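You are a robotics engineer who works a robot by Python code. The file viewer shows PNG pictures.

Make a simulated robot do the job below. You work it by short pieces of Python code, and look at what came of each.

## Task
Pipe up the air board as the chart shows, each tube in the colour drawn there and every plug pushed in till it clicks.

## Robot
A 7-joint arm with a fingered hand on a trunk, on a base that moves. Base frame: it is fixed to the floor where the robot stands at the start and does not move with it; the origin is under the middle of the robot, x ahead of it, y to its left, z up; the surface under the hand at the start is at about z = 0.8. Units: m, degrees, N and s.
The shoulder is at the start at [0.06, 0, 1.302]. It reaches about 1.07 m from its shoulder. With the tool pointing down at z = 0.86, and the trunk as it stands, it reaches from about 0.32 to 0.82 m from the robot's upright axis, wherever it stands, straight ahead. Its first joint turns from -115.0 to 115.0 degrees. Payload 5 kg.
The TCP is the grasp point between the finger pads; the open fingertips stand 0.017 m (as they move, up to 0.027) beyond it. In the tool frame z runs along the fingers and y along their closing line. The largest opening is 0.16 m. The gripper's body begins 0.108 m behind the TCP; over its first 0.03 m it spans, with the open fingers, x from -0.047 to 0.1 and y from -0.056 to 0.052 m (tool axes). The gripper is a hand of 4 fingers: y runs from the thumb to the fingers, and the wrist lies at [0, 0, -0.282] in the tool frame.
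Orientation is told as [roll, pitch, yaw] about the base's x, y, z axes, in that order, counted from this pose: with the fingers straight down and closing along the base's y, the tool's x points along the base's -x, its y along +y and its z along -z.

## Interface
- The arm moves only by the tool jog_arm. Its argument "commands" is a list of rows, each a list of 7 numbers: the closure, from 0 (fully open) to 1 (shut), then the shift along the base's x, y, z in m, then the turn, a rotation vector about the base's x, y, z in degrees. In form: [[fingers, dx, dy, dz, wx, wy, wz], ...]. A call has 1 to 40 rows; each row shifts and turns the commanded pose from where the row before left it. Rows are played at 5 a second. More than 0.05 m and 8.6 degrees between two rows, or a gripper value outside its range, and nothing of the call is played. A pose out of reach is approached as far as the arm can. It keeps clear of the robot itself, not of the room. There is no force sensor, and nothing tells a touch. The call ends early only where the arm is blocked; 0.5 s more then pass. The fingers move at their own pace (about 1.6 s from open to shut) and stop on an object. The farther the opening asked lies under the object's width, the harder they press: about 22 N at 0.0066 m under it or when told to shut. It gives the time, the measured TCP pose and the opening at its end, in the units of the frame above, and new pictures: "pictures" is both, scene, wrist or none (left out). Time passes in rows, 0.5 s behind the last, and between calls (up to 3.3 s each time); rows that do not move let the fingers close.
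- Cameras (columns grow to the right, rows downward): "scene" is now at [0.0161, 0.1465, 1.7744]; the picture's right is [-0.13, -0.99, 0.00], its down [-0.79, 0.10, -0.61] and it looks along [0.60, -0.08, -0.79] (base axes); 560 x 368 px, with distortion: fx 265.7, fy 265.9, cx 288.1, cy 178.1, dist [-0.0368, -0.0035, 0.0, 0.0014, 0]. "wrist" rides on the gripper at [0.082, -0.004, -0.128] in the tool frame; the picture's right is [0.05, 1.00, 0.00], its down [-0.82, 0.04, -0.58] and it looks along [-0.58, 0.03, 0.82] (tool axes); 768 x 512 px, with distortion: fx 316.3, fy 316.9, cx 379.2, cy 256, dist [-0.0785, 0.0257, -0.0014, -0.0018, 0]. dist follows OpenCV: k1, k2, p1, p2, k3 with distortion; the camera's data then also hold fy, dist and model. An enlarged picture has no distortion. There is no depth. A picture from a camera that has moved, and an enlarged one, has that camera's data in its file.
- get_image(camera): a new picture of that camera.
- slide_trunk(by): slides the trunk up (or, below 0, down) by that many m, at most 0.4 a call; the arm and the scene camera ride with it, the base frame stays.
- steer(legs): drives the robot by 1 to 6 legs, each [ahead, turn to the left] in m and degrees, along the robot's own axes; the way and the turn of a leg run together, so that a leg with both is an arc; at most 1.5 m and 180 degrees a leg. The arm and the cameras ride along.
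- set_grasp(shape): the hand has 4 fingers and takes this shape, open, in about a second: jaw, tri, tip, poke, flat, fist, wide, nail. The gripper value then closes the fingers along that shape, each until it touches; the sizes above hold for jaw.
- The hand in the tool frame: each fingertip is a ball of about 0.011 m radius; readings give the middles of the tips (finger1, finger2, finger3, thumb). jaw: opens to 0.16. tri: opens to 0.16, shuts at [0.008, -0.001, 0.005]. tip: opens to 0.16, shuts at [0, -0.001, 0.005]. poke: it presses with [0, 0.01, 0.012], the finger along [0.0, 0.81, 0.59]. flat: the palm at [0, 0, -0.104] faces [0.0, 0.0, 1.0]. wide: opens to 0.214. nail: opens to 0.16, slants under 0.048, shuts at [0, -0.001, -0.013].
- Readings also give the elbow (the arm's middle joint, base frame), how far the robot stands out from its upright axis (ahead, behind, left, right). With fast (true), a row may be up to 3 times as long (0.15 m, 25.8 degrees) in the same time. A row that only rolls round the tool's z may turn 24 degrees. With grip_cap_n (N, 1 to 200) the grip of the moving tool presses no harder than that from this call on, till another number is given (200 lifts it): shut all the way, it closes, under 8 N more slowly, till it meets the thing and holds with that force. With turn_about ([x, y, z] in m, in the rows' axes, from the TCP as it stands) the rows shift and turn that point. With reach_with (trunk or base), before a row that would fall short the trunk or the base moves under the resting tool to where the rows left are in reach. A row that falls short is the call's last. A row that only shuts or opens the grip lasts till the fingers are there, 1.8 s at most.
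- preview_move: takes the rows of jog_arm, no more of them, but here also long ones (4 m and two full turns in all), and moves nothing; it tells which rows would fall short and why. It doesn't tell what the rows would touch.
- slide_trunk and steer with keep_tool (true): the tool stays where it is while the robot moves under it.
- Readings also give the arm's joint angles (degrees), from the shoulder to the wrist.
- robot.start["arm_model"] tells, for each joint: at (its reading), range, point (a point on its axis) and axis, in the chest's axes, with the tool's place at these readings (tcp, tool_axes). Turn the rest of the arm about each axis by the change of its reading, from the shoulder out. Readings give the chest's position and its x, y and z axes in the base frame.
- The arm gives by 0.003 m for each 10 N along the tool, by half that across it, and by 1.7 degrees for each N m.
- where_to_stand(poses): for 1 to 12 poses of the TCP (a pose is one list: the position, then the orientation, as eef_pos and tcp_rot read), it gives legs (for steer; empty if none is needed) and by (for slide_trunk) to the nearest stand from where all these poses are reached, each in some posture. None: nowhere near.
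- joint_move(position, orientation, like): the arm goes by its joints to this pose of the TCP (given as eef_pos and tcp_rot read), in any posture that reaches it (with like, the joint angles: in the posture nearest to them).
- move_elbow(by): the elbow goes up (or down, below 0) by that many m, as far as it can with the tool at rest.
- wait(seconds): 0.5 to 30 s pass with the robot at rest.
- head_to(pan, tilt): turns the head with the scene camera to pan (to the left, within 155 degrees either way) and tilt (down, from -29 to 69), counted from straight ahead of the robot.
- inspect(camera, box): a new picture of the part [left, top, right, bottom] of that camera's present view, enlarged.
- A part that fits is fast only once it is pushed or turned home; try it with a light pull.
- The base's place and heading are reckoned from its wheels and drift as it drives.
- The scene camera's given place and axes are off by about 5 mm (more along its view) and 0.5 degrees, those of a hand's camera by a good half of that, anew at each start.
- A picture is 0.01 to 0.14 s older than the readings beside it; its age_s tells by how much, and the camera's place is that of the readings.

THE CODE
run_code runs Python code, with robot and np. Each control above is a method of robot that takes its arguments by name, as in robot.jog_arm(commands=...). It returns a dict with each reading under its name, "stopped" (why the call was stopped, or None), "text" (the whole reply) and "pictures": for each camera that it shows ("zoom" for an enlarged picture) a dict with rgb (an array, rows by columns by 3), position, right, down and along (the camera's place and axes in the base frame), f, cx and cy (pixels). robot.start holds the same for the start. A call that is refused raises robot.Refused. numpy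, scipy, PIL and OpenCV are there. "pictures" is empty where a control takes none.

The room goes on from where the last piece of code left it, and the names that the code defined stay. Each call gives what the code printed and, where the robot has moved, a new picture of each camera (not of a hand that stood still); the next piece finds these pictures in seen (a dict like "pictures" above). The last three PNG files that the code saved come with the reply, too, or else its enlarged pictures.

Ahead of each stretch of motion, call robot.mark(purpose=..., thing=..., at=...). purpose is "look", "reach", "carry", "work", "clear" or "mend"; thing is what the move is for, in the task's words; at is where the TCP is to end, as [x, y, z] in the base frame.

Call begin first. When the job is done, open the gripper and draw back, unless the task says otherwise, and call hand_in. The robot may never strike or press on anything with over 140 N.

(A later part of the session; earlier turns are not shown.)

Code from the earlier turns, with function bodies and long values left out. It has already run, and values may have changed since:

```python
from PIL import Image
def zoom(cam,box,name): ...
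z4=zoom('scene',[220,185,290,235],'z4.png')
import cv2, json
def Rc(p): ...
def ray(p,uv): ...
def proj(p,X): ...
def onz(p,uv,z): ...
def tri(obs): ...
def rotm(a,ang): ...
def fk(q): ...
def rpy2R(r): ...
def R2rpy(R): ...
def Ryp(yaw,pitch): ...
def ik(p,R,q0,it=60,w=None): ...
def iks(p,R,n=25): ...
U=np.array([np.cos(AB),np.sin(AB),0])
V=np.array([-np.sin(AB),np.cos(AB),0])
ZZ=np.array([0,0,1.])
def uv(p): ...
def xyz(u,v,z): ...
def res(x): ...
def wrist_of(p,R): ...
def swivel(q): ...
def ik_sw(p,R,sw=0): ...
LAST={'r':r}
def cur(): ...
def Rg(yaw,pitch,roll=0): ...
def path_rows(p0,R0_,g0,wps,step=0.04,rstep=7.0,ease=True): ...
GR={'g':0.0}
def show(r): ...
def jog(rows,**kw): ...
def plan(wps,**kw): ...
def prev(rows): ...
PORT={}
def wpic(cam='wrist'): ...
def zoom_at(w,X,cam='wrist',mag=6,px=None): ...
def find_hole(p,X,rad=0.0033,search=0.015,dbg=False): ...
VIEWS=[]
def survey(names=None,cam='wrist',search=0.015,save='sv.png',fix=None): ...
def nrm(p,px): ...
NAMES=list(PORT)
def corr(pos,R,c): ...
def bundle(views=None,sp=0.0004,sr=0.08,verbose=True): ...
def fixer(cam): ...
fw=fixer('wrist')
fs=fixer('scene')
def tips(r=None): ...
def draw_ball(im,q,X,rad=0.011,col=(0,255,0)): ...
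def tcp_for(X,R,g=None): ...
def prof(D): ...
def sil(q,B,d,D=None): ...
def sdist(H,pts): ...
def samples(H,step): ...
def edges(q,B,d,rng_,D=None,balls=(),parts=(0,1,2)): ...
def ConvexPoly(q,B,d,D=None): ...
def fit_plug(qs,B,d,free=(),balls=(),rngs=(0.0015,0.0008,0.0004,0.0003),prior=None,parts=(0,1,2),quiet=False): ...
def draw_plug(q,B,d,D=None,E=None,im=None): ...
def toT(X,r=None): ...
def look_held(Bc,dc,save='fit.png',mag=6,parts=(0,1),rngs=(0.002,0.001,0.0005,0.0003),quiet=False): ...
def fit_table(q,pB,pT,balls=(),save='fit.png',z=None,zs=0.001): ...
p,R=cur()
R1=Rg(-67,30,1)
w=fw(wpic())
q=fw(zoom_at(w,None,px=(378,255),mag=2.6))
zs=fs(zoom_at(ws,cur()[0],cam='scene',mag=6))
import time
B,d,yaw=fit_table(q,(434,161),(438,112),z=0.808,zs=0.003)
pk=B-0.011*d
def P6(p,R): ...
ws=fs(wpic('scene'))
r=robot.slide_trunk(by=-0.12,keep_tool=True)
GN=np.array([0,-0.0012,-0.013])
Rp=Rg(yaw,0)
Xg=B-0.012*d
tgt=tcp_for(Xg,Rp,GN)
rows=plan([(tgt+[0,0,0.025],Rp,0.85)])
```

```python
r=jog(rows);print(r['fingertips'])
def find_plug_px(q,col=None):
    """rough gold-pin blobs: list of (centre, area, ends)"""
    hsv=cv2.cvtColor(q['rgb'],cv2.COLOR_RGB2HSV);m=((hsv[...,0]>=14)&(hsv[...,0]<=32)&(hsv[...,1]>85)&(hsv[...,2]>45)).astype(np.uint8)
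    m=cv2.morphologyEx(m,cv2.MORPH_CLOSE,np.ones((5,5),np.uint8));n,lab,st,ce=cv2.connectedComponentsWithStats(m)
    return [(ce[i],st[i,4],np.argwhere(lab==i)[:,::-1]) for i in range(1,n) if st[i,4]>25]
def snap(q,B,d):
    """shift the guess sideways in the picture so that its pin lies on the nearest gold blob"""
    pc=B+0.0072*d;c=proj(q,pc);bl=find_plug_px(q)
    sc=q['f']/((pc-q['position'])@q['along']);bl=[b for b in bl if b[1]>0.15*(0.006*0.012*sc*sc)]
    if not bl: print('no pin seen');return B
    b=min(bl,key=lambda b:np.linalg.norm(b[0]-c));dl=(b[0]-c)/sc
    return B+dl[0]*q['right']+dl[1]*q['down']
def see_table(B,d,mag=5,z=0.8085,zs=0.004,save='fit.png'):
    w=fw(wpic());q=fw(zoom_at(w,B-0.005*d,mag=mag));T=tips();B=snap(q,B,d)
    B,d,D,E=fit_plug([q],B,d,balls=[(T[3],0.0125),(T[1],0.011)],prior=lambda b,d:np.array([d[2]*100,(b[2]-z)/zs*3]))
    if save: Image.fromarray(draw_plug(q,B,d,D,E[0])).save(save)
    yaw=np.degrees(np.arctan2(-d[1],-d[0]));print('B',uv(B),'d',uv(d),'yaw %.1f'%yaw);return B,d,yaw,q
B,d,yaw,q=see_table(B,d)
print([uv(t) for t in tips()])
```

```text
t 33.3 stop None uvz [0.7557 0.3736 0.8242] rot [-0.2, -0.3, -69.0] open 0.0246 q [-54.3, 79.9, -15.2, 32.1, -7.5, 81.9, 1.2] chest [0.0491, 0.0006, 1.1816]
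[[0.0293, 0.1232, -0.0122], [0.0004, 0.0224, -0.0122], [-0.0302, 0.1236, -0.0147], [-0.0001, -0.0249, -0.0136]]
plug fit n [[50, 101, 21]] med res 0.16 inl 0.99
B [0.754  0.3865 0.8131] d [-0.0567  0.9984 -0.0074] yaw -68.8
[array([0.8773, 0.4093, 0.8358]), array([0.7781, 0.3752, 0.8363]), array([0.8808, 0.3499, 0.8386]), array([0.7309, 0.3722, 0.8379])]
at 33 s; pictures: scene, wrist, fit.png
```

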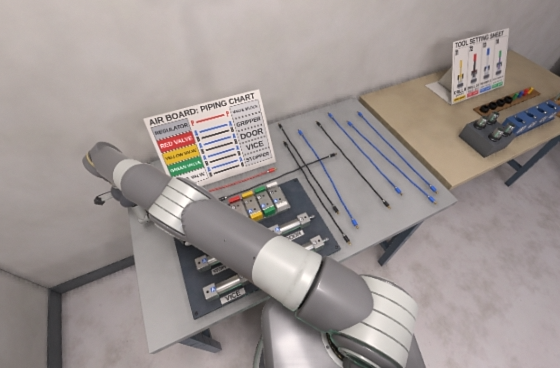

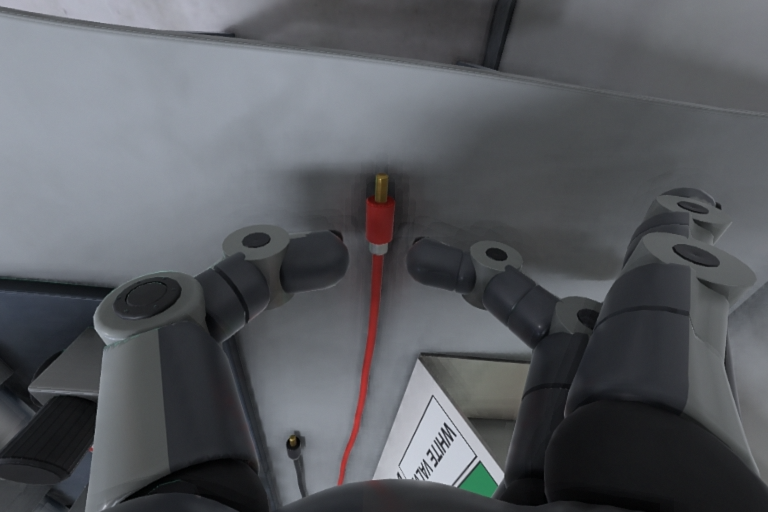

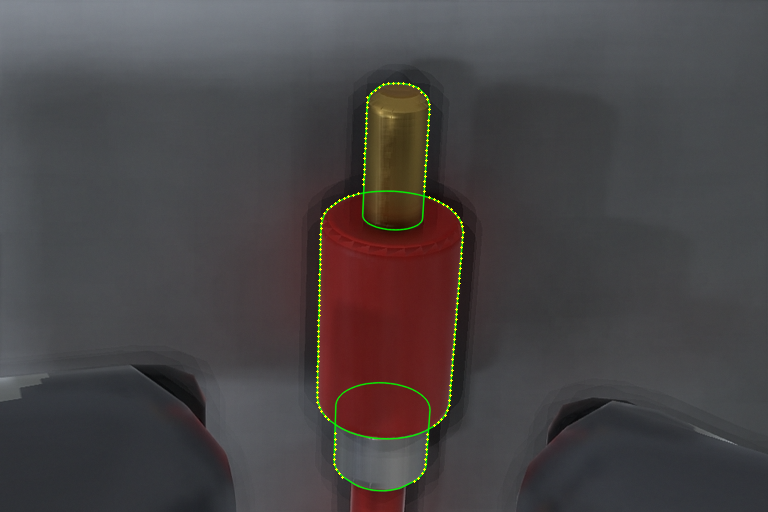

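```python
Xg=B-0.0125*d;Xg[2]=0.8125;Rp=Rg(yaw,0);tgt=tcp_for(Xg,Rp,GN)
r=jog(plan([(tgt,Rp,0.85)],step=0.01));print('err',(np.array(r['eef_pos'])-tgt)*1e3,tips()[:,2])
```

```text
t 34.5 stop None uvz [0.7552 0.372  0.7979] rot [0.1, 0.2, -69.0] open 0.0246 q [-53.8, 82.7, -14.7, 30.2, -6.9, 80.3, 1.9] chest [0.0491, 0.0003, 1.1816]
err [-0.0367 -2.1753 -1.6   ] [0.8104 0.8101 0.8127 0.8115]
at 34 s; pictures: scene, wrist
```

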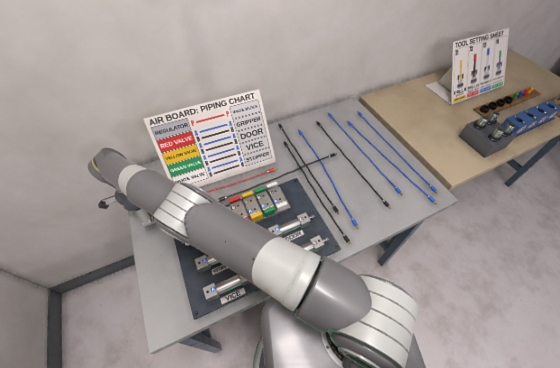

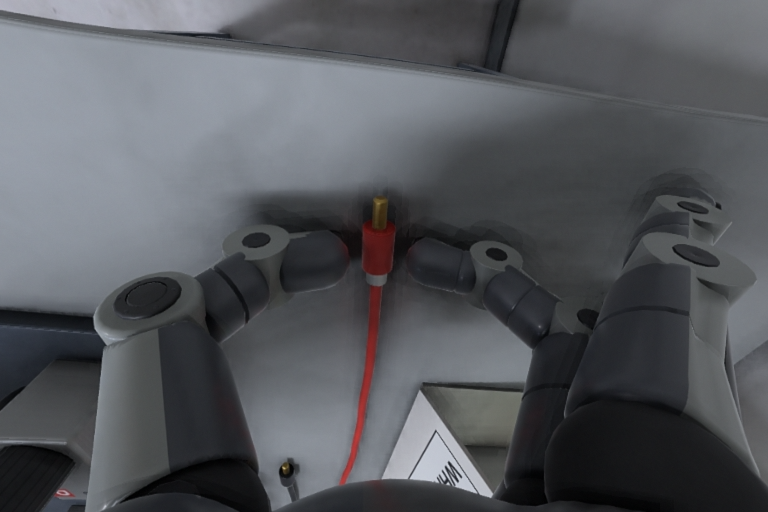

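```python
z0=cur()[0][2]
for i in range(5):
    r=robot.jog_arm(commands=[[0.85,0,0,-0.002,0,0,0]]);LAST['r']=r;print(r['eef_pos'],r['tcp_rot'],r['fingertips'],tips()[:,2])
    if r['eef_pos'][2]-(z0-0.002*(i+1))>0.0017: break
B2,d2,yaw2,q=see_table(B,d,zs=0.02)
```

```text
[0.6026, 0.5875, 0.798] [0.1, 0.3, -68.9] [[0.0293, 0.1232, -0.0122], [0.0004, 0.0224, -0.0122], [-0.0302, 0.1236, -0.0147], [-0.0001, -0.0249, -0.0136]] [0.8106 0.8102 0.8128 0.8116]
plug fit n [[47, 97, 18]] med res 0.18 inl 0.99
B [0.753  0.3872 0.8111] d [-0.056   0.9984  0.0006] yaw -68.8
at 35 s; pictures: scene, wrist, fit.png
```

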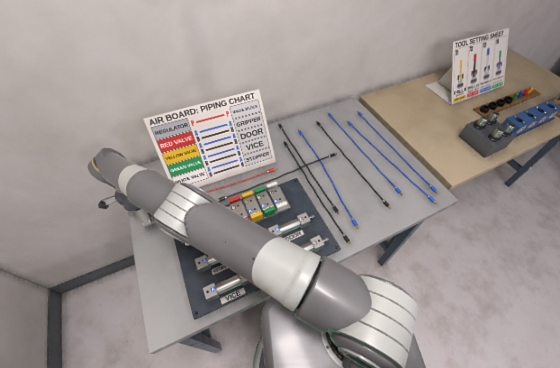

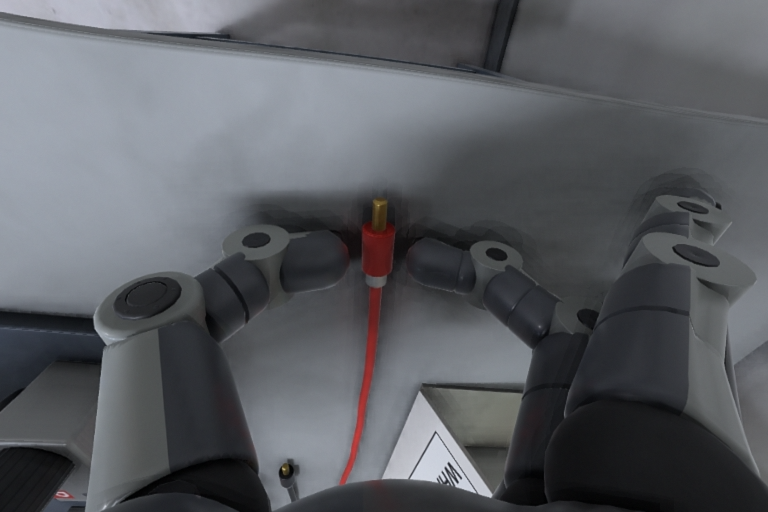

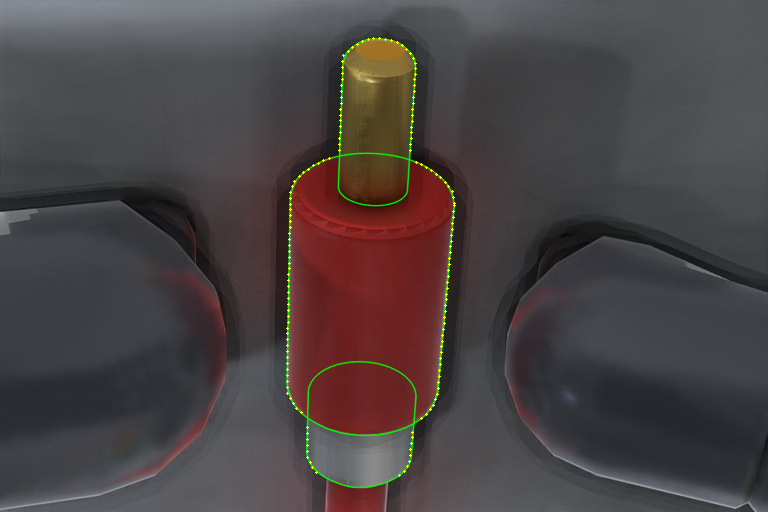

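```python
r=robot.jog_arm(commands=[[0.85,0,0,-0.002,0,0,0]]);LAST['r']=r;print(r['eef_pos'],r['tcp_rot'],r['fingertips'],tips()[:,2],r['joint angles'])
B2,d2,yaw2,q=see_table(B,d,zs=0.02);print((B2-q['position'])@Rc(q))
```

```text
[0.6061, 0.5891, 0.7986] [0.2, 0.4, -68.9] [[0.0293, 0.1232, -0.0122], [0.0004, 0.0224, -0.0122], [-0.0302, 0.1236, -0.0147], [-0.0001, -0.0249, -0.0136]] [0.8114 0.8109 0.8135 0.8121] [-53.6, 83.3, -14.7, 29.3, -7.0, 80.6, 1.8]
plug fit n [[47, 97, 18]] med res 0.22 inl 0.99
B [0.7536 0.3862 0.8123] d [-0.0567  0.9984 -0.0005] yaw -68.7
[-0.0009 -0.0114  0.132 ]
at 35 s; pictures: scene, wrist, fit.png
```

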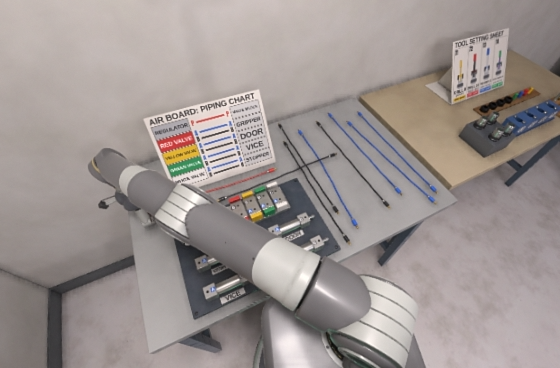

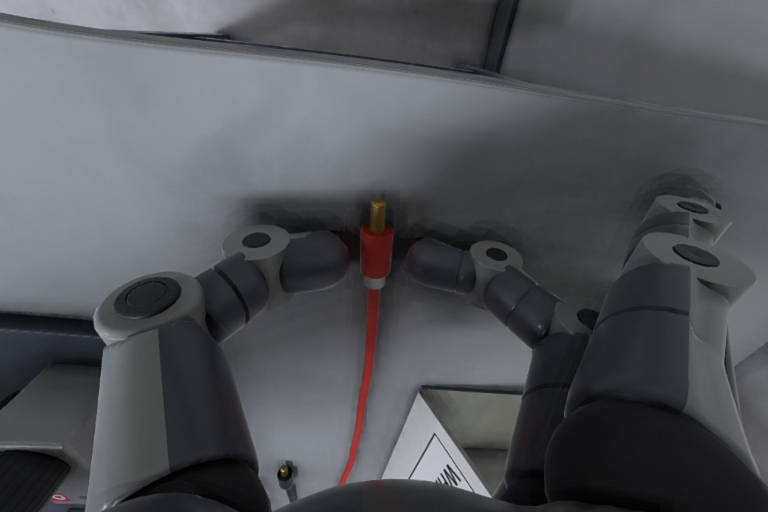

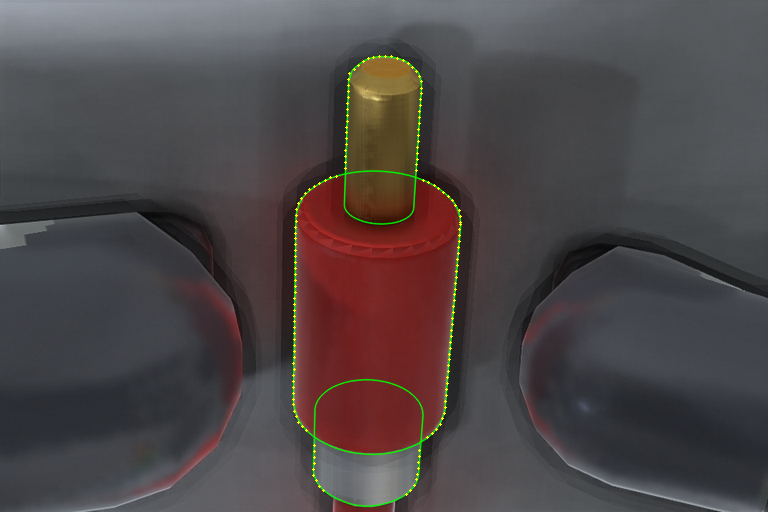

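```python
r=jog([[0.85,0,0,0.003,0,0,0],[1,0,0,0,0,0,0]],grip_cap_n=5);print(r['fingertips'],tips()[:,2])
w=fw(wpic());q=fw(zoom_at(w,None,px=(378,250),mag=5));Image.fromarray(q['rgb']).save('zp.png')
robot.mark(purpose='carry',thing='red tube',at=list(map(float,xyz(0.26,0.38,0.8))))
r=jog([[1,0,0,0.008,0,0,0]]*4);print(r['fingertips'],tips()[:,2])
w=fw(wpic());q=fw(zoom_at(w,None,px=(378,250),mag=5));Image.fromarray(q['rgb']).save('zp2.png')
```

```text
t 36.1 stop None uvz [0.7563 0.3731 0.799 ] rot [0.1, 0.2, -69.0] open 0.0123 q [-53.7, 82.7, -14.6, 30.3, -6.9, 80.1, 1.8] chest [0.0492, -0.0002, 1.1835]
[[0.0294, 0.122, -0.0117], [0.0002, 0.0149, -0.0107], [-0.0302, 0.1236, -0.0147], [0.0, -0.0207, -0.0136]] [0.811  0.8097 0.8138 0.8126]
t 37.5 stop None uvz [0.7566 0.3736 0.8316] rot [0.2, 0.2, -69.0] open 0.0081 q [-54.1, 78.9, -14.8, 33.3, -7.4, 81.3, 1.1] chest [0.0493, -0.0002, 1.1835]
[[0.03, 0.1055, -0.0005], [0.0004, 0.0129, -0.0119], [-0.03, 0.1009, 0.0021], [-0.0002, -0.0195, -0.0141]] [0.8326 0.8435 0.8297 0.8456]
at 38 s; pictures: scene, wrist, zp.png, zp2.png
```

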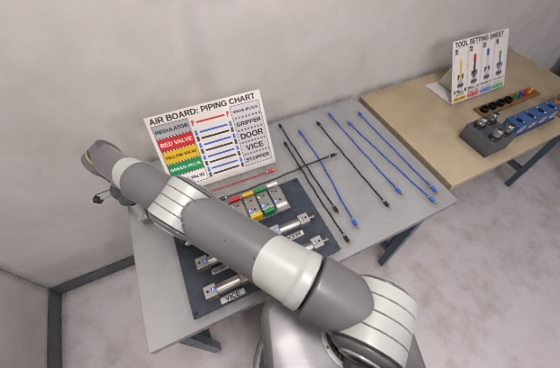

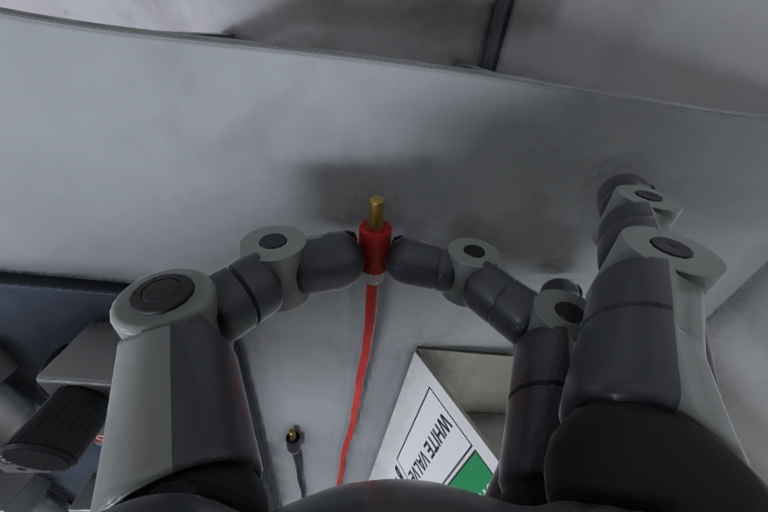

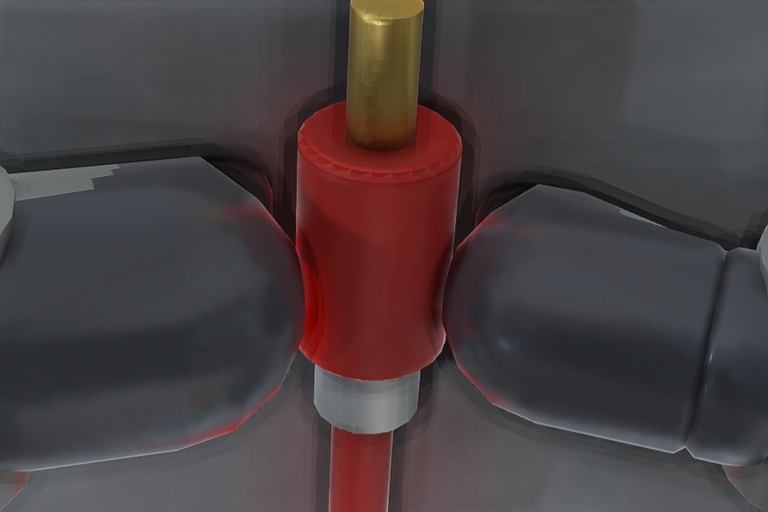

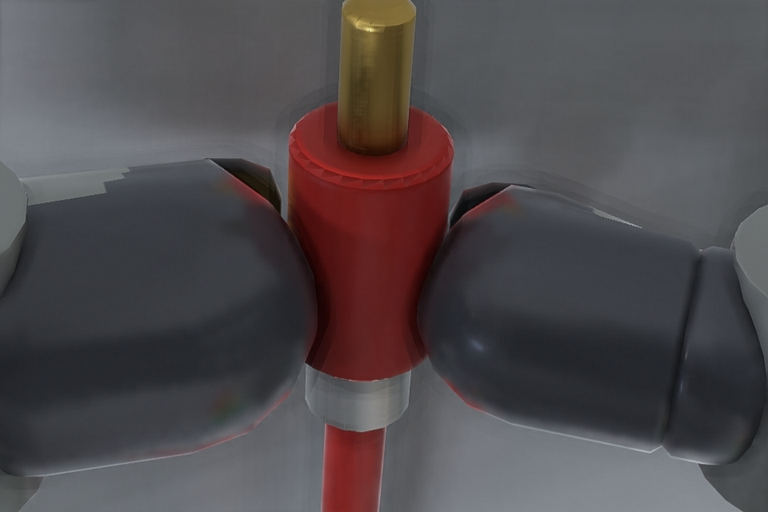

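```python
def held(Bt,dt,save='fit.png',mag=5,parts=(0,1,2),do_snap=True,rngs=(0.002,0.001,0.0005,0.0003)):
    """Bt,dt: guess in the tool frame; returns tool-frame fit and world fit"""
    w=fw(wpic());p,R=cur();B=p+R@Bt;d=R@dt
    q=fw(zoom_at(w,B-0.001*d,mag=mag));T=tips()
    if do_snap: B=snap(q,B,d)
    B,d,D,E=fit_plug([q],B,d,balls=[(T[1],0.0115),(T[3],0.013)],parts=parts,rngs=rngs)
    if save: Image.fromarray(draw_plug(q,B,d,D,E[0])).save(save)
    Bt=R.T@(B-p);dt=R.T@d
    print('tool B',Bt*1e3,'d',dt,'a %.1f'%np.degrees(np.arctan2(dt[0],dt[2])),'world d',uv(d));return Bt,dt,B,d,q
p,R=cur();Bt=np.array([0.013,-0.002,-0.013]);dt=np.array([1,0,-0.1]);dt/=np.linalg.norm(dt)
Bt,dt,B,d,q=held(Bt,dt)
print(toT(B2,dict(eef_pos=[0.6061,0.5891,0.7986],tcp_rot=[0.2,0.4,-68.9]))*1e3)
```

```text
plug fit n [[46, 32, 5]] med res 0.22 inl 0.98
tool B [ 13.2564  -3.145  -13.6787] d [ 0.9995  0.0042 -0.0328] a 91.9 world d [-0.0482  0.9982  0.0363]
[ 13.6101  -4.102  -13.6201]
at 38 s; pictures: fit.png
```

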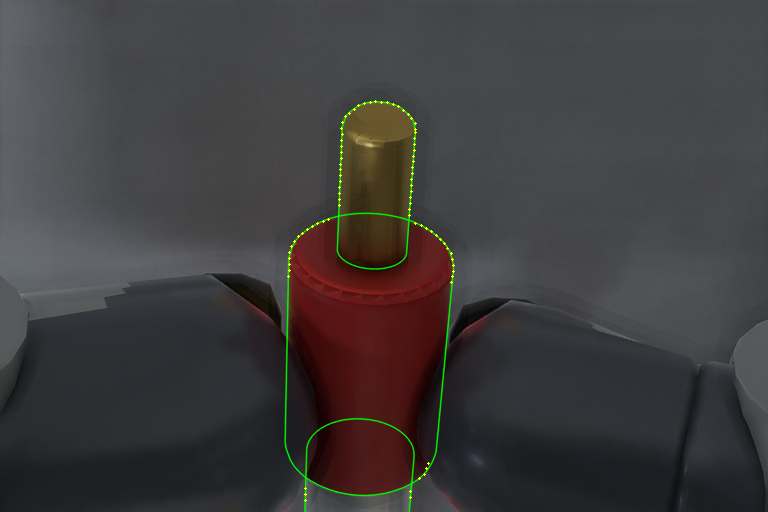

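```python
def topview(q,z,u0,u1,v0,v1,res=0.0005,grid=0.02):
    us=np.arange(u1,u0,-res);vs=np.arange(v1,v0,-res);UU,VV=np.meshgrid(us,vs,indexing='ij')
    X=UU[...,None]*U+VV[...,None]*V+z*ZZ;P=proj(q,X.reshape(-1,3)).reshape(*UU.shape,2).astype(np.float32)
    im=cv2.remap(q['rgb'],P[...,0],P[...,1],cv2.INTER_CUBIC);ov=im.copy()
    if grid:
        for u in np.arange(np.ceil(u0/grid)*grid,u1,grid):
            y=int(round((u1-u)/res));cv2.line(ov,(0,y),(im.shape[1],y),(0,255,255),1)
        for v in np.arange(np.ceil(v0/grid)*grid,v1,grid):
            x=int(round((v1-v)/res));cv2.line(ov,(x,0),(x,im.shape[0]),(0,255,255),1)
        im=cv2.addWeighted(im,0.75,ov,0.25,0)
        for u in np.arange(np.ceil(u0/grid)*grid,u1,grid): cv2.putText(im,'%.2f'%u,(0,int(round((u1-u)/res))+4),0,0.35,(255,255,0),1)
        for v in np.arange(np.ceil(v0/grid)*grid,v1,grid*2): cv2.putText(im,'%.2f'%v,(int(round((v1-v)/res))-14,10),0,0.35,(255,255,0),1)
    return im
Image.fromarray(topview(fw(VIEWS[3]['pic']),0.8644,0.5,0.7,-0.14,0.33,res=0.0004)).save('t1.png')
Image.fromarray(topview(fw(VIEWS[1]['pic']),0.8544,0.3,0.54,-0.22,0.3,res=0.0005)).save('t2.png')
Image.fromarray(topview(fw(VIEWS[3]['pic']),0.8544,0.3,0.54,-0.1,0.34,res=0.0005)).save('t3.png')
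wn=fw(wpic());p,R=cur()
def onx(w,px,x,dz=0.005):
    o,dd=ray(w,px);o=R.T@(o+dz*w['along']-p);dd=R.T@dd;return (o+dd*(x-o[0])/dd[0])*1e3
for k,px,x in [('thDIP',(272,241),0.014),('thDIPedge',(240,246),0.013),('f2DIP',(474,250),0.013),('f2DIPedge',(499,256),0.012),('thPIP',(162,292),0.016),('thPIPedge',(111,315),0.015),('f2PIP',(568,312),0.014),('f1DIP',(648,196),0.043),('f1PIP',(668,247),0.044),('f1PIPedge',(726,266),0.043),('thTip',(337,264),0),('f2Tip',(408,262),0)]: print(k,onx(wn,px,x))
```

```text
thDIP [ 14.     -39.9127 -30.1733]
thDIPedge [ 13.     -50.7303 -32.7285]
f2DIP [ 13.      33.4485 -28.7175]
f2DIPedge [ 12.      42.7312 -30.4514]
thPIP [ 16.     -61.9629 -61.0626]
thPIPedge [ 15.     -71.1929 -69.549 ]
f2PIP [ 14.      53.8377 -60.6777]
f1DIP [ 43.      77.7471 -40.4888]
f1PIP [ 44.      59.1013 -70.8543]
f1PIPedge [ 43.      68.8298 -75.671 ]
thTip [  0.     -17.798  -23.5815]
f2Tip [  0.      10.8838 -20.1964]
at 38 s; pictures: t1.png, t2.png, t3.png
```

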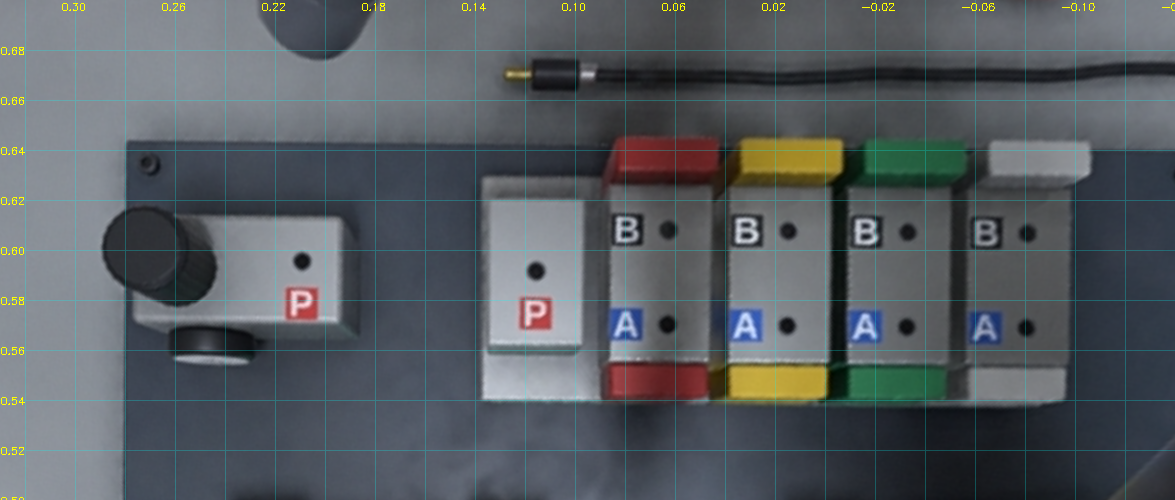

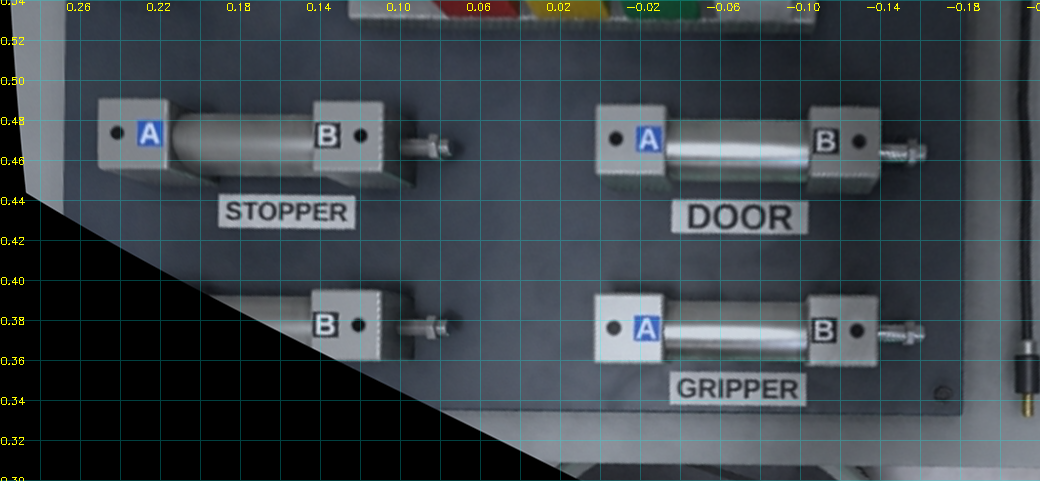

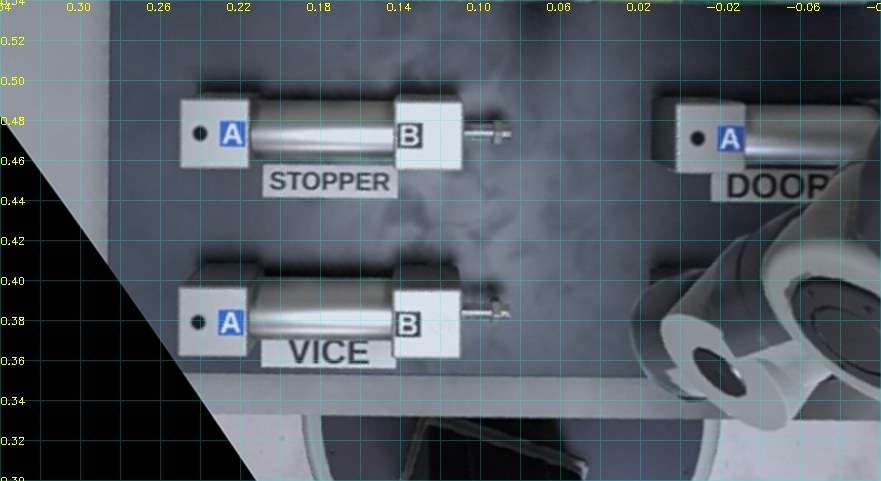

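```python
DZB=-0.0045   # vision heights read high by about this much
PU={k:uv(PORT[k])+[0,0,DZB] for k in NAMES}
ZPL=0.812
BOX={'table':(0.305,1.03,-0.71,0.454,0.76,0.800),'plate':(0.335,0.667,-0.195,0.305,0.8,ZPL)}
ZC=0.850;ZV=0.860
for nm,a_,b_ in[('stop','stopA','stopB'),('vice','viceA','viceB'),('door','doorA','doorB'),('grip','gripA','gripB')]:
    u=(PU[a_][0]+PU[b_][0])/2
    BOX[a_]=(u-0.0175,u+0.0175,PU[a_][1]-0.025,PU[a_][1]+0.0105,0.8,ZC);BOX[b_]=(u-0.0175,u+0.0175,PU[b_][1]-0.0105,PU[b_][1]+0.024,0.8,ZC)
    BOX[nm+'bar']=(u-0.013,u+0.013,PU[b_][1],PU[a_][1],0.8,ZC-0.005);BOX[nm+'rod']=(u-0.006,u+0.006,PU[b_][1]-0.043,PU[b_][1],0.825,0.838)
BOX['valves']=(0.554,0.627,-0.098,0.087,0.8,ZV);BOX['fcap']=(0.539,0.555,-0.098,0.087,0.8,ZV-0.001);BOX['bcap']=(0.626,0.642,-0.098,0.087,0.8,ZV+0.012)
BOX['Pblk']=(0.561,0.621,0.096,0.136,0.8,ZV);BOX['rail']=(0.545,0.638,-0.11,0.14,0.8,0.824)
BOX['reg']=(0.571,0.615,0.192,0.277,0.8,ZV);BOX['knob']=(0.578,0.613,0.242,0.277,0.8,0.895);BOX['gauge']=(0.556,0.572,0.228,0.264,0.82,0.858)
def chain(pts,rs,n=5):
    o=[]
    for i in range(len(pts)-1):
        for t in np.linspace(0,1,n): o.append(np.r_[(1-t)*np.array(pts[i])+t*np.array(pts[i+1]),(1-t)*rs[i]+t*rs[i+1]])
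    return o
def hand_model(curl=True,op=0):
    H={}
    def fing(nm,x,tip,dip,pip,mcp,r):
        o=chain([(x,)+tip,(x,)+dip,(x,)+pip,(x,)+mcp],[r,r,r+1.5,r+3])
        for (y,z),rr,hl in((dip,r,13),(pip,r+2.5,15)):
            for sx in(-1,1):
                for t in np.arange(0,6.28,0.785): o.append(np.array([x+sx*(hl-3),y+(rr-3)*np.cos(t),z+(rr-3)*np.sin(t),3.5]))
        H[nm]=np.array(o)/1000
    fing('thumb',0,(-19-op,-14),(-41-op,-24),(-64-op*.6,-56),(-35,-105),11.8)
    fing('f2',0,(15+op,-12),(36+op,-23),(55+op*.6,-55),(35,-105),10.2)
    for nm,x in(('f1',30),('f3',-30)):
        if curl: fing(nm,x,(97,3),(82,-25),(62,-62),(35,-105),10.5)
        else: fing(nm,x,(124,-14),(108,-36),(78,-66),(35,-105),10.5)
    H['palm']=np.array([(x,y,-135,30) for x in(-22,22) for y in(-26,26)]+[(0,0,z,45) for z in(-160,-190,-220)]+[(0,0,-260,58),(0,0,-290,62),(-52,0,-170,18)])/1000
    H['cam']=np.array([(90+a,-4+b,-137+c,10) for a in(-9,9) for b in(-9,9) for c in(-9,9)]+[(60,-4,-140,10)])/1000
    return H
HM=[hand_model(True),hand_model(False,5)]
Rb=np.array([U,V,ZZ])
def clear(pT,R,plugged=(),boxes=None,skip=(),models=None,tubeh=0.07,extra=None):
    """pT: TCP in uvz, R: tool axes in base frame; returns min clearance and the pair"""
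    Ru=Rb@R;best=(9,None,None)
    for H in models or HM:
        for nm,S in H.items():
            C=pT+S[:,:3]@Ru.T;r_=S[:,3]
            for k,b in (boxes or BOX).items():
                if (nm,k) in skip: continue
                lo=np.array(b[0::2]);hi=np.array(b[1::2]);dd=np.maximum(lo-C,C-hi)
                s=(np.linalg.norm(np.maximum(dd,0),axis=1)+np.minimum(dd.max(1),0)-r_).min()
                if s<best[0]: best=(s,nm,k)
            for k in plugged:
                P=PU[k];h=np.hypot(*(C[:,:2]-P[:2]).T);z=C[:,2]-P[2]
                for rr,top in((0.007,0.022),(0.005,0.03),(0.003,tubeh)):
                    s=(np.hypot(np.maximum(h-rr,0),np.maximum(z-top,0))-r_).min()
                    if s<best[0]: best=(s,nm,'plug '+k)
            n=np.array([-0.866,0,0.5]);s=((C-[0.794,0,0.8])@n-r_);m=(C[:,1]<0.262+r_)&(C[:,1]>-0.16-r_)&(C[:,2]<1.06+r_)
            if m.any() and s[m].min()<best[0]: best=(s[m].min(),nm,'chart')
            if extra is not None and len(extra):
                s=(np.linalg.norm(C[:,None]-extra[None],axis=2).min(1)-r_-0.003).min()
                if s<best[0]: best=(s,nm,'tube')
    return best
GP=np.array([0,-0.002,-0.011])
def own(k):
    b={'P':['Pblk'],'reg':['reg']}.get(k,[k,k[:4]+'bar'] if k in BOX else ['valves','fcap'])
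    return [(f,x) for f in('thumb','f2') for x in b]
def scan(k,plugged,th=35,h=0.0135,step=10,thr=0.002):
    out=[]
    for psi in range(-180,180,step):
        R=Rg(psi+18,-th);pT=PU[k]+[0,0,h]-Rb@R@GP
        c=clear(pT,R,plugged,skip=own(k));out.append((psi,c))
    return out
def ranges(o,thr=0.002):
    return ' '.join('%d(%d)'%(p_,c[0]*1e3) for p_,c in o if c[0]>thr)
for k in NAMES: print(k,ranges(scan(k,[])))
```

```text
P -120(7) -110(10) -100(7) -90(7) -80(7) -70(16) -60(13) -50(6) 30(6) 40(3) 100(8)
redA -110(2) -100(2) -90(2) -80(6) -70(4) -40(2) 0(7) 10(7) 20(7) 30(3) 80(3)
redB 
yelA -110(2) -100(2) 10(5) 20(4) 40(5) 50(2) 60(12) 70(5)
yelB 
grnA -180(7) -120(3) 20(7) 30(9) 40(4) 140(8) 150(12) 160(14) 170(11)
grnB -180(2)
whtA -180(22) -170(22) -160(16) -150(11) -140(6) -130(2) -120(2) -110(3) 20(8) 30(4) 130(5) 140(8) 150(14) 160(19) 170(22)
whtB -180(3) -170(3)
reg -110(3) -100(9) -90(12) -80(11) -70(5) 50(4) 100(3) 120(2)
stopA -40(11) -30(24) -20(24) -10(24) 0(24) 10(24) 20(21) 30(15) 40(12) 50(3) 140(4)
stopB -40(4) 10(6) 120(11) 130(4) 140(7)
viceA -170(6) -80(8) -70(8) -60(11) -50(15) -40(21) -30(24) -20(24) -10(24) 0(24) 10(24) 20(22) 30(22) 40(24) 50(26) 60(29) 70(31) 80(28) 90(25) 100(24) 110(24) 120(24) 130(16) 140(4)
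viceB -170(12) -150(11) -140(6) -40(4) 10(6) 20(8) 30(9) 40(16) 50(16) 60(16) 70(17) 80(17) 90(17) 100(17) 110(18) 120(17) 130(17) 140(13)
doorA 10(12) 50(3) 140(4)
doorB -180(16) -170(16) -160(16) -150(15) -140(12) -130(12) -120(12) -110(9) 10(6) 120(11) 130(14) 140(16) 150(16) 160(16) 170(16)
gripA -170(6) -80(8) -70(8) -50(4) -40(7) 10(12) 20(12) 30(14) 40(24) 50(27) 60(30) 70(32) 80(28) 90(25) 100(24) 110(24) 120(24) 130(16) 140(4)
gripB -180(16) -170(16) -160(16) -150(14) -140(6) -40(4) 10(6) 20(8) 30(9) 40(16) 50(16) 60(16) 70(17) 80(17) 90(17) 100(17) 110(17) 120(17) 130(16) 140(16) 150(16) 160(16) 170(16)
at 38 s; pictures: none, as the robot has not moved
```

```python
a_=fw(VIEWS[3]['pic']);b_=fw(VIEWS[1]['pic']);c_=fs(z4)
def crop(q,cx,cy,w_,h_,s): return np.array(Image.fromarray(q['rgb']).crop((cx,cy,cx+w_,cy+h_)).resize((w_*s,h_*s),Image.BICUBIC))
Image.fromarray(crop(a_,260,200,220,250,4)).save('t1.png')
# cap top corners in the enlarged scene picture: red rear cap, white rear cap
for nm,px in dict(redRearTopFL=(127,161),redRearTopFR=(197,135),whtRearTopFR=(440,41),whtRearTopFL=(373,65),redFrontTopFL=(190,305),redFrontTopFR=(258,277)).items():
    print(nm,[uv(onz(c_,px,z))[:2].round(4).tolist() for z in(0.8644,0.8744,0.8844)])
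im=topview(a_,0.8764,0.6,0.68,-0.14,0.14,res=0.0003);im2=topview(c_,0.8764,0.6,0.68,-0.14,0.14,res=0.0003);im3=topview(b_,0.8764,0.6,0.68,-0.14,0.14,res=0.0003)
Image.fromarray(np.vstack([im,im2,im3])).save('t2.png')
for k in('redB','yelB','grnB','whtB'):
    for th in(25,40):
        print(k,th,' | '.join('%d %d %s-%s'%(p_,c[0]*1e3,c[1],c[2]) for p_,c in scan(k,[],th) if c[0]>-0.004))
```

```text
redRearTopFL [[0.6386, 0.086], [0.6323, 0.0865], [0.6259, 0.0871]]
redRearTopFR [[0.6375, 0.0461], [0.6311, 0.0471], [0.6248, 0.0481]]
whtRearTopFR [[0.6356, -0.0995], [0.6293, -0.0969], [0.6229, -0.0944]]
whtRearTopFL [[0.6373, -0.0588], [0.631, -0.0567], [0.6246, -0.0546]]
redFrontTopFL [[0.5425, 0.0853], [0.5372, 0.0858], [0.5319, 0.0864]]
redFrontTopFR [[0.5421, 0.0478], [0.5368, 0.0488], [0.5315, 0.0497]]
redB 25 -160 -2 f2-bcap | -30 -3 f2-bcap | -20 0 f2-bcap | 10 0 f1-Pblk | 20 0 f1-Pblk | 30 -3 thumb-bcap
redB 40 -30 -3 f2-bcap | -20 -1 f1-reg | 20 -3 f1-Pblk | 30 -3 thumb-bcap
yelB 25 -160 -1 f2-bcap | -30 -2 f2-bcap
yelB 40 
grnB 25 -180 3 thumb-bcap | -170 -1 f2-bcap | -160 -1 f2-bcap | 160 -2 thumb-bcap | 170 -2 thumb-bcap
grnB 40 -180 1 f2-bcap | -170 -3 f2-bcap | 170 -3 thumb-bcap
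whtB 25 -180 3 thumb-bcap | -170 4 f2-bcap | -160 0 f2-bcap | -150 -2 f2-bcap | 160 -2 thumb-bcap | 170 -2 thumb-bcap
whtB 40 -180 2 thumb-bcap | -170 3 f2-bcap | -160 0 f2-bcap | -150 -3 f2-bcap | 170 -3 thumb-bcap
at 38 s; pictures: t1.png, t2.png
```

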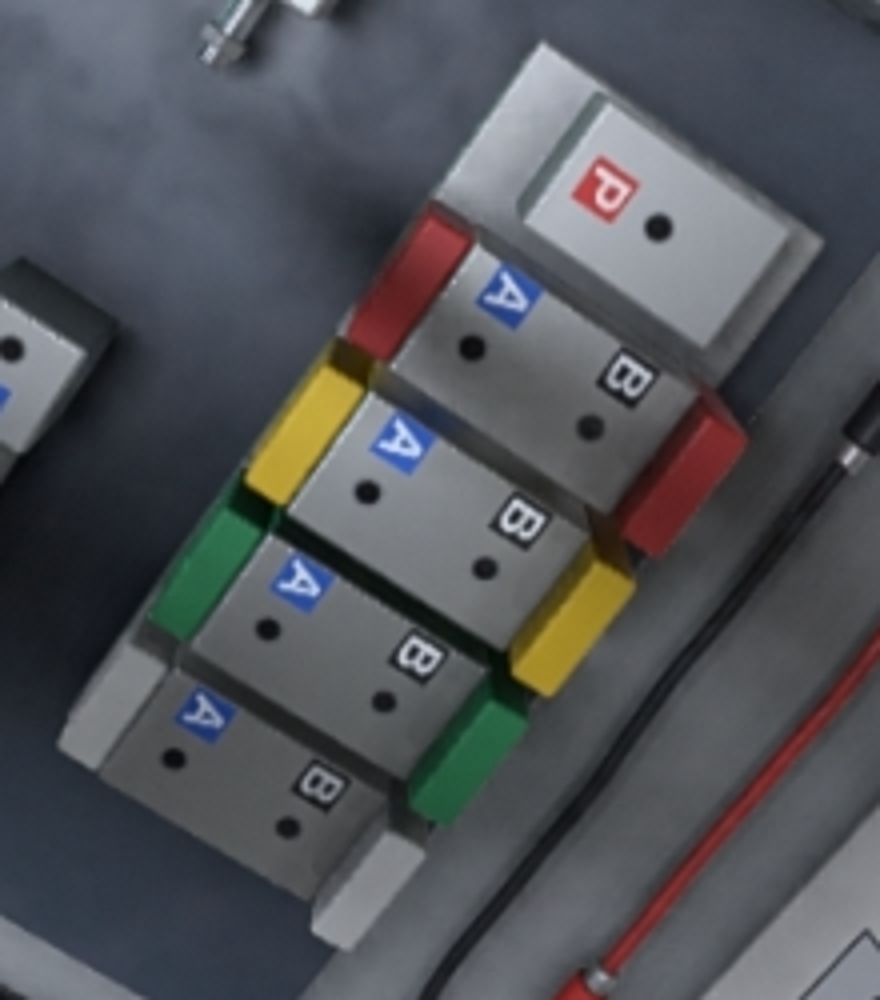

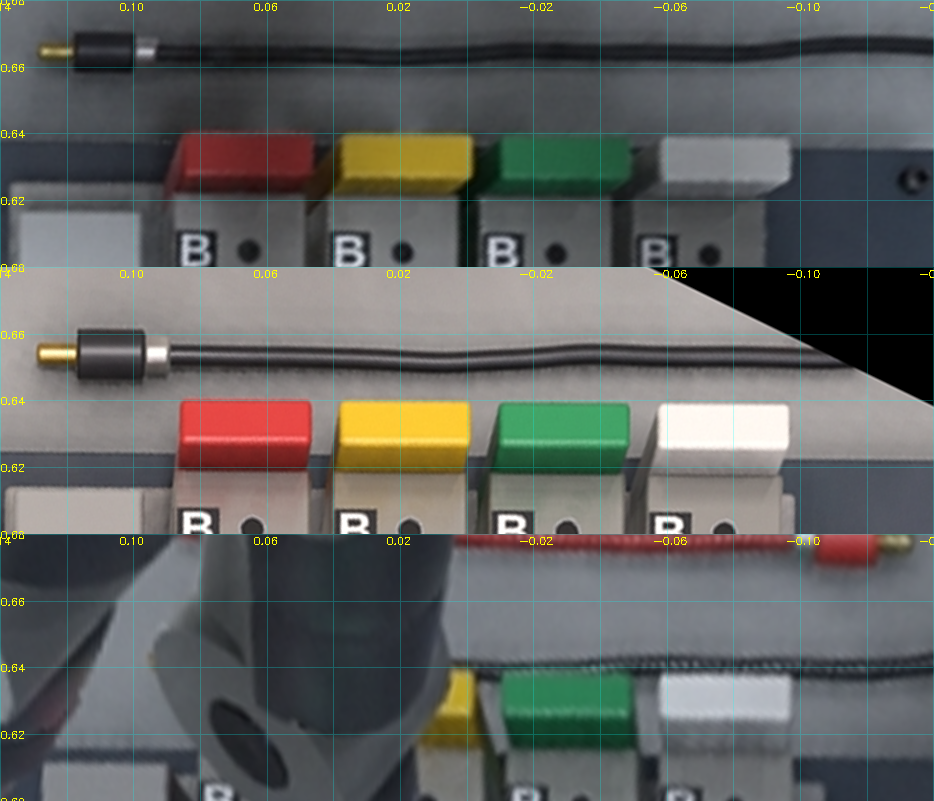

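```python
BOX['bcap']=(0.628,0.640,-0.097,0.086,0.8,ZV+0.012);BOX['valves']=(0.554,0.629,-0.098,0.087,0.8,ZV)
def best_for(k,plugged,ths=(15,25,35),h=0.0175,step=10):
    o=[]
    for th in ths:
        o+=[(c[0],p_,th,c[1],c[2]) for p_,c in scan(k,plugged,th,h,step)]
    return sorted(o,reverse=True)
def rep(order,pre=[]):
    done=list(pre)
    for k in order:
        o=best_for(k,[x for x in done if np.linalg.norm(PU[x]-PU[k])<0.2]);print('  ',k,' | '.join('%d: psi%d th%d'%(c*1e3,p_,th) for c,p_,th,a_,b_ in o[:7]),o[0][3:]);done.append(k)
cols=['red','yel','grn','wht']
t0=time.time()
for nm,od in [('L->R BA',[c+x for c in cols for x in 'BA']),('R->L BA',[c+x for c in cols[::-1] for x in 'BA']),('B row L->R then A',[c+x for x in 'BA' for c in cols])]:
    print(nm);rep(od,['P','reg'])
print(time.time()-t0)
```

```text
L->R BA
   redB 1: psi-20 th15 | 0: psi30 th35 | 0: psi-30 th25 | 0: psi-30 th15 | 0: psi30 th25 | -1: psi40 th35 | -1: psi40 th25 ('f1', 'plug P')
   redA 11: psi20 th25 | 11: psi20 th35 | 10: psi10 th35 | 10: psi20 th15 | 8: psi10 th25 | 6: psi0 th35 | 4: psi30 th35 ('f2', 'Pblk')
   yelB -1: psi-30 th15 | -1: psi-40 th25 | -1: psi-40 th15 | -2: psi-140 th35 | -2: psi-40 th35 | -3: psi50 th35 | -3: psi-50 th15 ('f2', 'plug redB')
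   yelA 9: psi40 th15 | 7: psi40 th35 | 7: psi50 th25 | 7: psi40 th25 | 6: psi30 th25 | 6: psi50 th15 | 5: psi30 th15 ('f1', 'stoprod')
   grnB 0: psi160 th25 | 0: psi150 th15 | 0: psi160 th35 | 0: psi150 th25 | 0: psi-150 th15 | -1: psi150 th35 | -1: psi160 th15 ('thumb', 'plug yelB')
   grnA 9: psi40 th25 | 8: psi40 th35 | 5: psi30 th35 | 5: psi30 th25 | 4: psi40 th15 | 2: psi-130 th15 | 2: psi30 th15 ('f3', 'fcap')
   whtB 0: psi150 th15 | 0: psi160 th25 | 0: psi150 th25 | 0: psi160 th35 | 0: psi-150 th15 | -1: psi150 th35 | -1: psi160 th15 ('thumb', 'bcap')
   whtA 6: psi-140 th15 | 5: psi30 th35 | 2: psi30 th25 | 2: psi-130 th15 | 1: psi140 th35 | 1: psi130 th15 | 0: psi30 th15 ('thumb', 'plug grnA')
R->L BA
   whtB 8: psi-180 th15 | 8: psi-170 th15 | 8: psi-170 th25 | 7: psi-180 th25 | 7: psi-170 th35 | 6: psi-180 th35 | 4: psi-160 th15 ('thumb', 'bcap')
   whtA 22: psi-180 th15 | 21: psi-180 th25 | 21: psi-180 th35 | 21: psi-170 th15 | 20: psi-170 th25 | 20: psi-170 th35 | 19: psi170 th15 ('thumb', 'plug whtB')
   grnB 1: psi-160 th25 | 0: psi-150 th15 | 0: psi-160 th35 | 0: psi-150 th25 | 0: psi-160 th15 | 0: psi-150 th35 | -1: psi40 th25 ('f2', 'plug whtB')
   grnA 6: psi140 th15 | 3: psi130 th15 | 0: psi130 th25 | 0: psi140 th25 | 0: psi30 th15 | -1: psi140 th35 | -1: psi150 th15 ('f2', 'plug whtA')
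   yelB 0: psi-150 th35 | -1: psi40 th25 | -1: psi40 th15 | -1: psi-40 th25 | -2: psi-140 th25 | -2: psi-140 th35 | -2: psi-40 th35 ('f2', 'bcap')
   yelA 3: psi130 th15 | 0: psi30 th15 | -1: psi130 th25 | -1: psi-130 th35 | -2: psi40 th35 | -2: psi140 th15 | -2: psi120 th15 ('thumb', 'plug yelB')
   redB -1: psi40 th25 | -1: psi40 th15 | -1: psi-40 th35 | -1: psi-40 th25 | -2: psi40 th35 | -3: psi50 th15 | -3: psi50 th25 ('thumb', 'bcap')
   redA 3: psi130 th15 | 0: psi-60 th15 | 0: psi30 th15 | -1: psi130 th25 | -1: psi-130 th35 | -1: psi-70 th25 | -2: psi-60 th25 ('thumb', 'plug redB')
B row L->R then A
   redB 1: psi-20 th15 | 0: psi30 th35 | 0: psi-30 th25 | 0: psi-30 th15 | 0: psi30 th25 | -1: psi40 th35 | -1: psi40 th25 ('f1', 'plug P')
   yelB -1: psi-30 th15 | -1: psi40 th25 | -1: psi40 th15 | -1: psi-40 th25 | -1: psi-40 th15 | -2: psi-140 th25 | -2: psi-140 th35 ('f2', 'plug redB')
   grnB 0: psi-150 th15 | 0: psi160 th25 | 0: psi150 th15 | 0: psi160 th35 | 0: psi150 th25 | -1: psi40 th25 | -1: psi40 th15 ('thumb', 'plug yelB')
   whtB 0: psi150 th15 | 0: psi160 th25 | 0: psi-150 th15 | 0: psi150 th25 | 0: psi160 th35 | 0: psi40 th25 | 0: psi40 th15 ('thumb', 'bcap')
   redA 10: psi10 th35 | 8: psi10 th25 | 7: psi20 th35 | 6: psi20 th25 | 6: psi0 th35 | 4: psi20 th15 | 3: psi130 th15 ('f2', 'Pblk')
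   yelA 2: psi20 th35 | 2: psi30 th35 | 1: psi30 th25 | 1: psi20 th25 | 1: psi130 th15 | 0: psi130 th25 | 0: psi20 th15 ('f2', 'plug redA')
   grnA 2: psi30 th35 | 1: psi30 th25 | 1: psi140 th35 | 1: psi130 th15 | 0: psi130 th25 | 0: psi30 th15 | 0: psi40 th35 ('thumb', 'plug whtB')
   whtA 6: psi-140 th15 | 5: psi30 th35 | 2: psi30 th25 | 2: psi-130 th15 | 1: psi140 th35 | 1: psi130 th15 | 0: psi30 th15 ('thumb', 'plug grnA')
56.23677468299866
at 38 s; pictures: none, as the robot has not moved
```

```python
robot.mark(purpose='carry',thing='red tube',at=list(map(float,PORT['P']+[0,0,0.02])))
wps=[(xyz(0.74,0.372,0.95),Rg(-66,12),1),(xyz(0.715,0.372,1.13),Rg(-60,22),1),(xyz(0.70,0.372,1.25),Rg(-55,25),1)]
rows=plan(wps,step=0.03);t=prev(rows)
if t.startswith('every'):
    r=jog(rows);print(r['fingertips'])
    Bt,dt,B,d,q=held(Bt,dt)
    zs=zoom('scene',[20,60,260,260],'fit2.png')
```

```text
16 rows: every row is in reach
fingertips at the last pose, as now bent (base frame): [[0.623, 0.653, 1.264], [0.564, 0.573, 1.261], [0.648, 0.606, 1.235], [0.539, 0.554, 1.262]]
t 41.4 stop None uvz [0.6973 0.3717 1.2499] rot [0.2, 25.1, -54.7] open 0.0079 q [-43.7, 46.5, -2.5, 36.6, -10.8, 114.1, -28.5] chest [0.0491, 0.0009, 1.1812]
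[[0.0297, 0.1001, 0.0027], [0.0004, 0.0129, -0.0119], [-0.0295, 0.0996, 0.0019], [-0.0003, -0.0181, -0.0134]]
plug fit n [[41, 31, 10]] med res 0.23 inl 0.98
tool B [ 13.8971  -0.1413 -13.5142] d [ 0.9909  0.007  -0.1345] a 97.7 world d [-0.2436  0.8042  0.5422]
at 42 s; pictures: scene, wrist, fit.png, fit2.png
```

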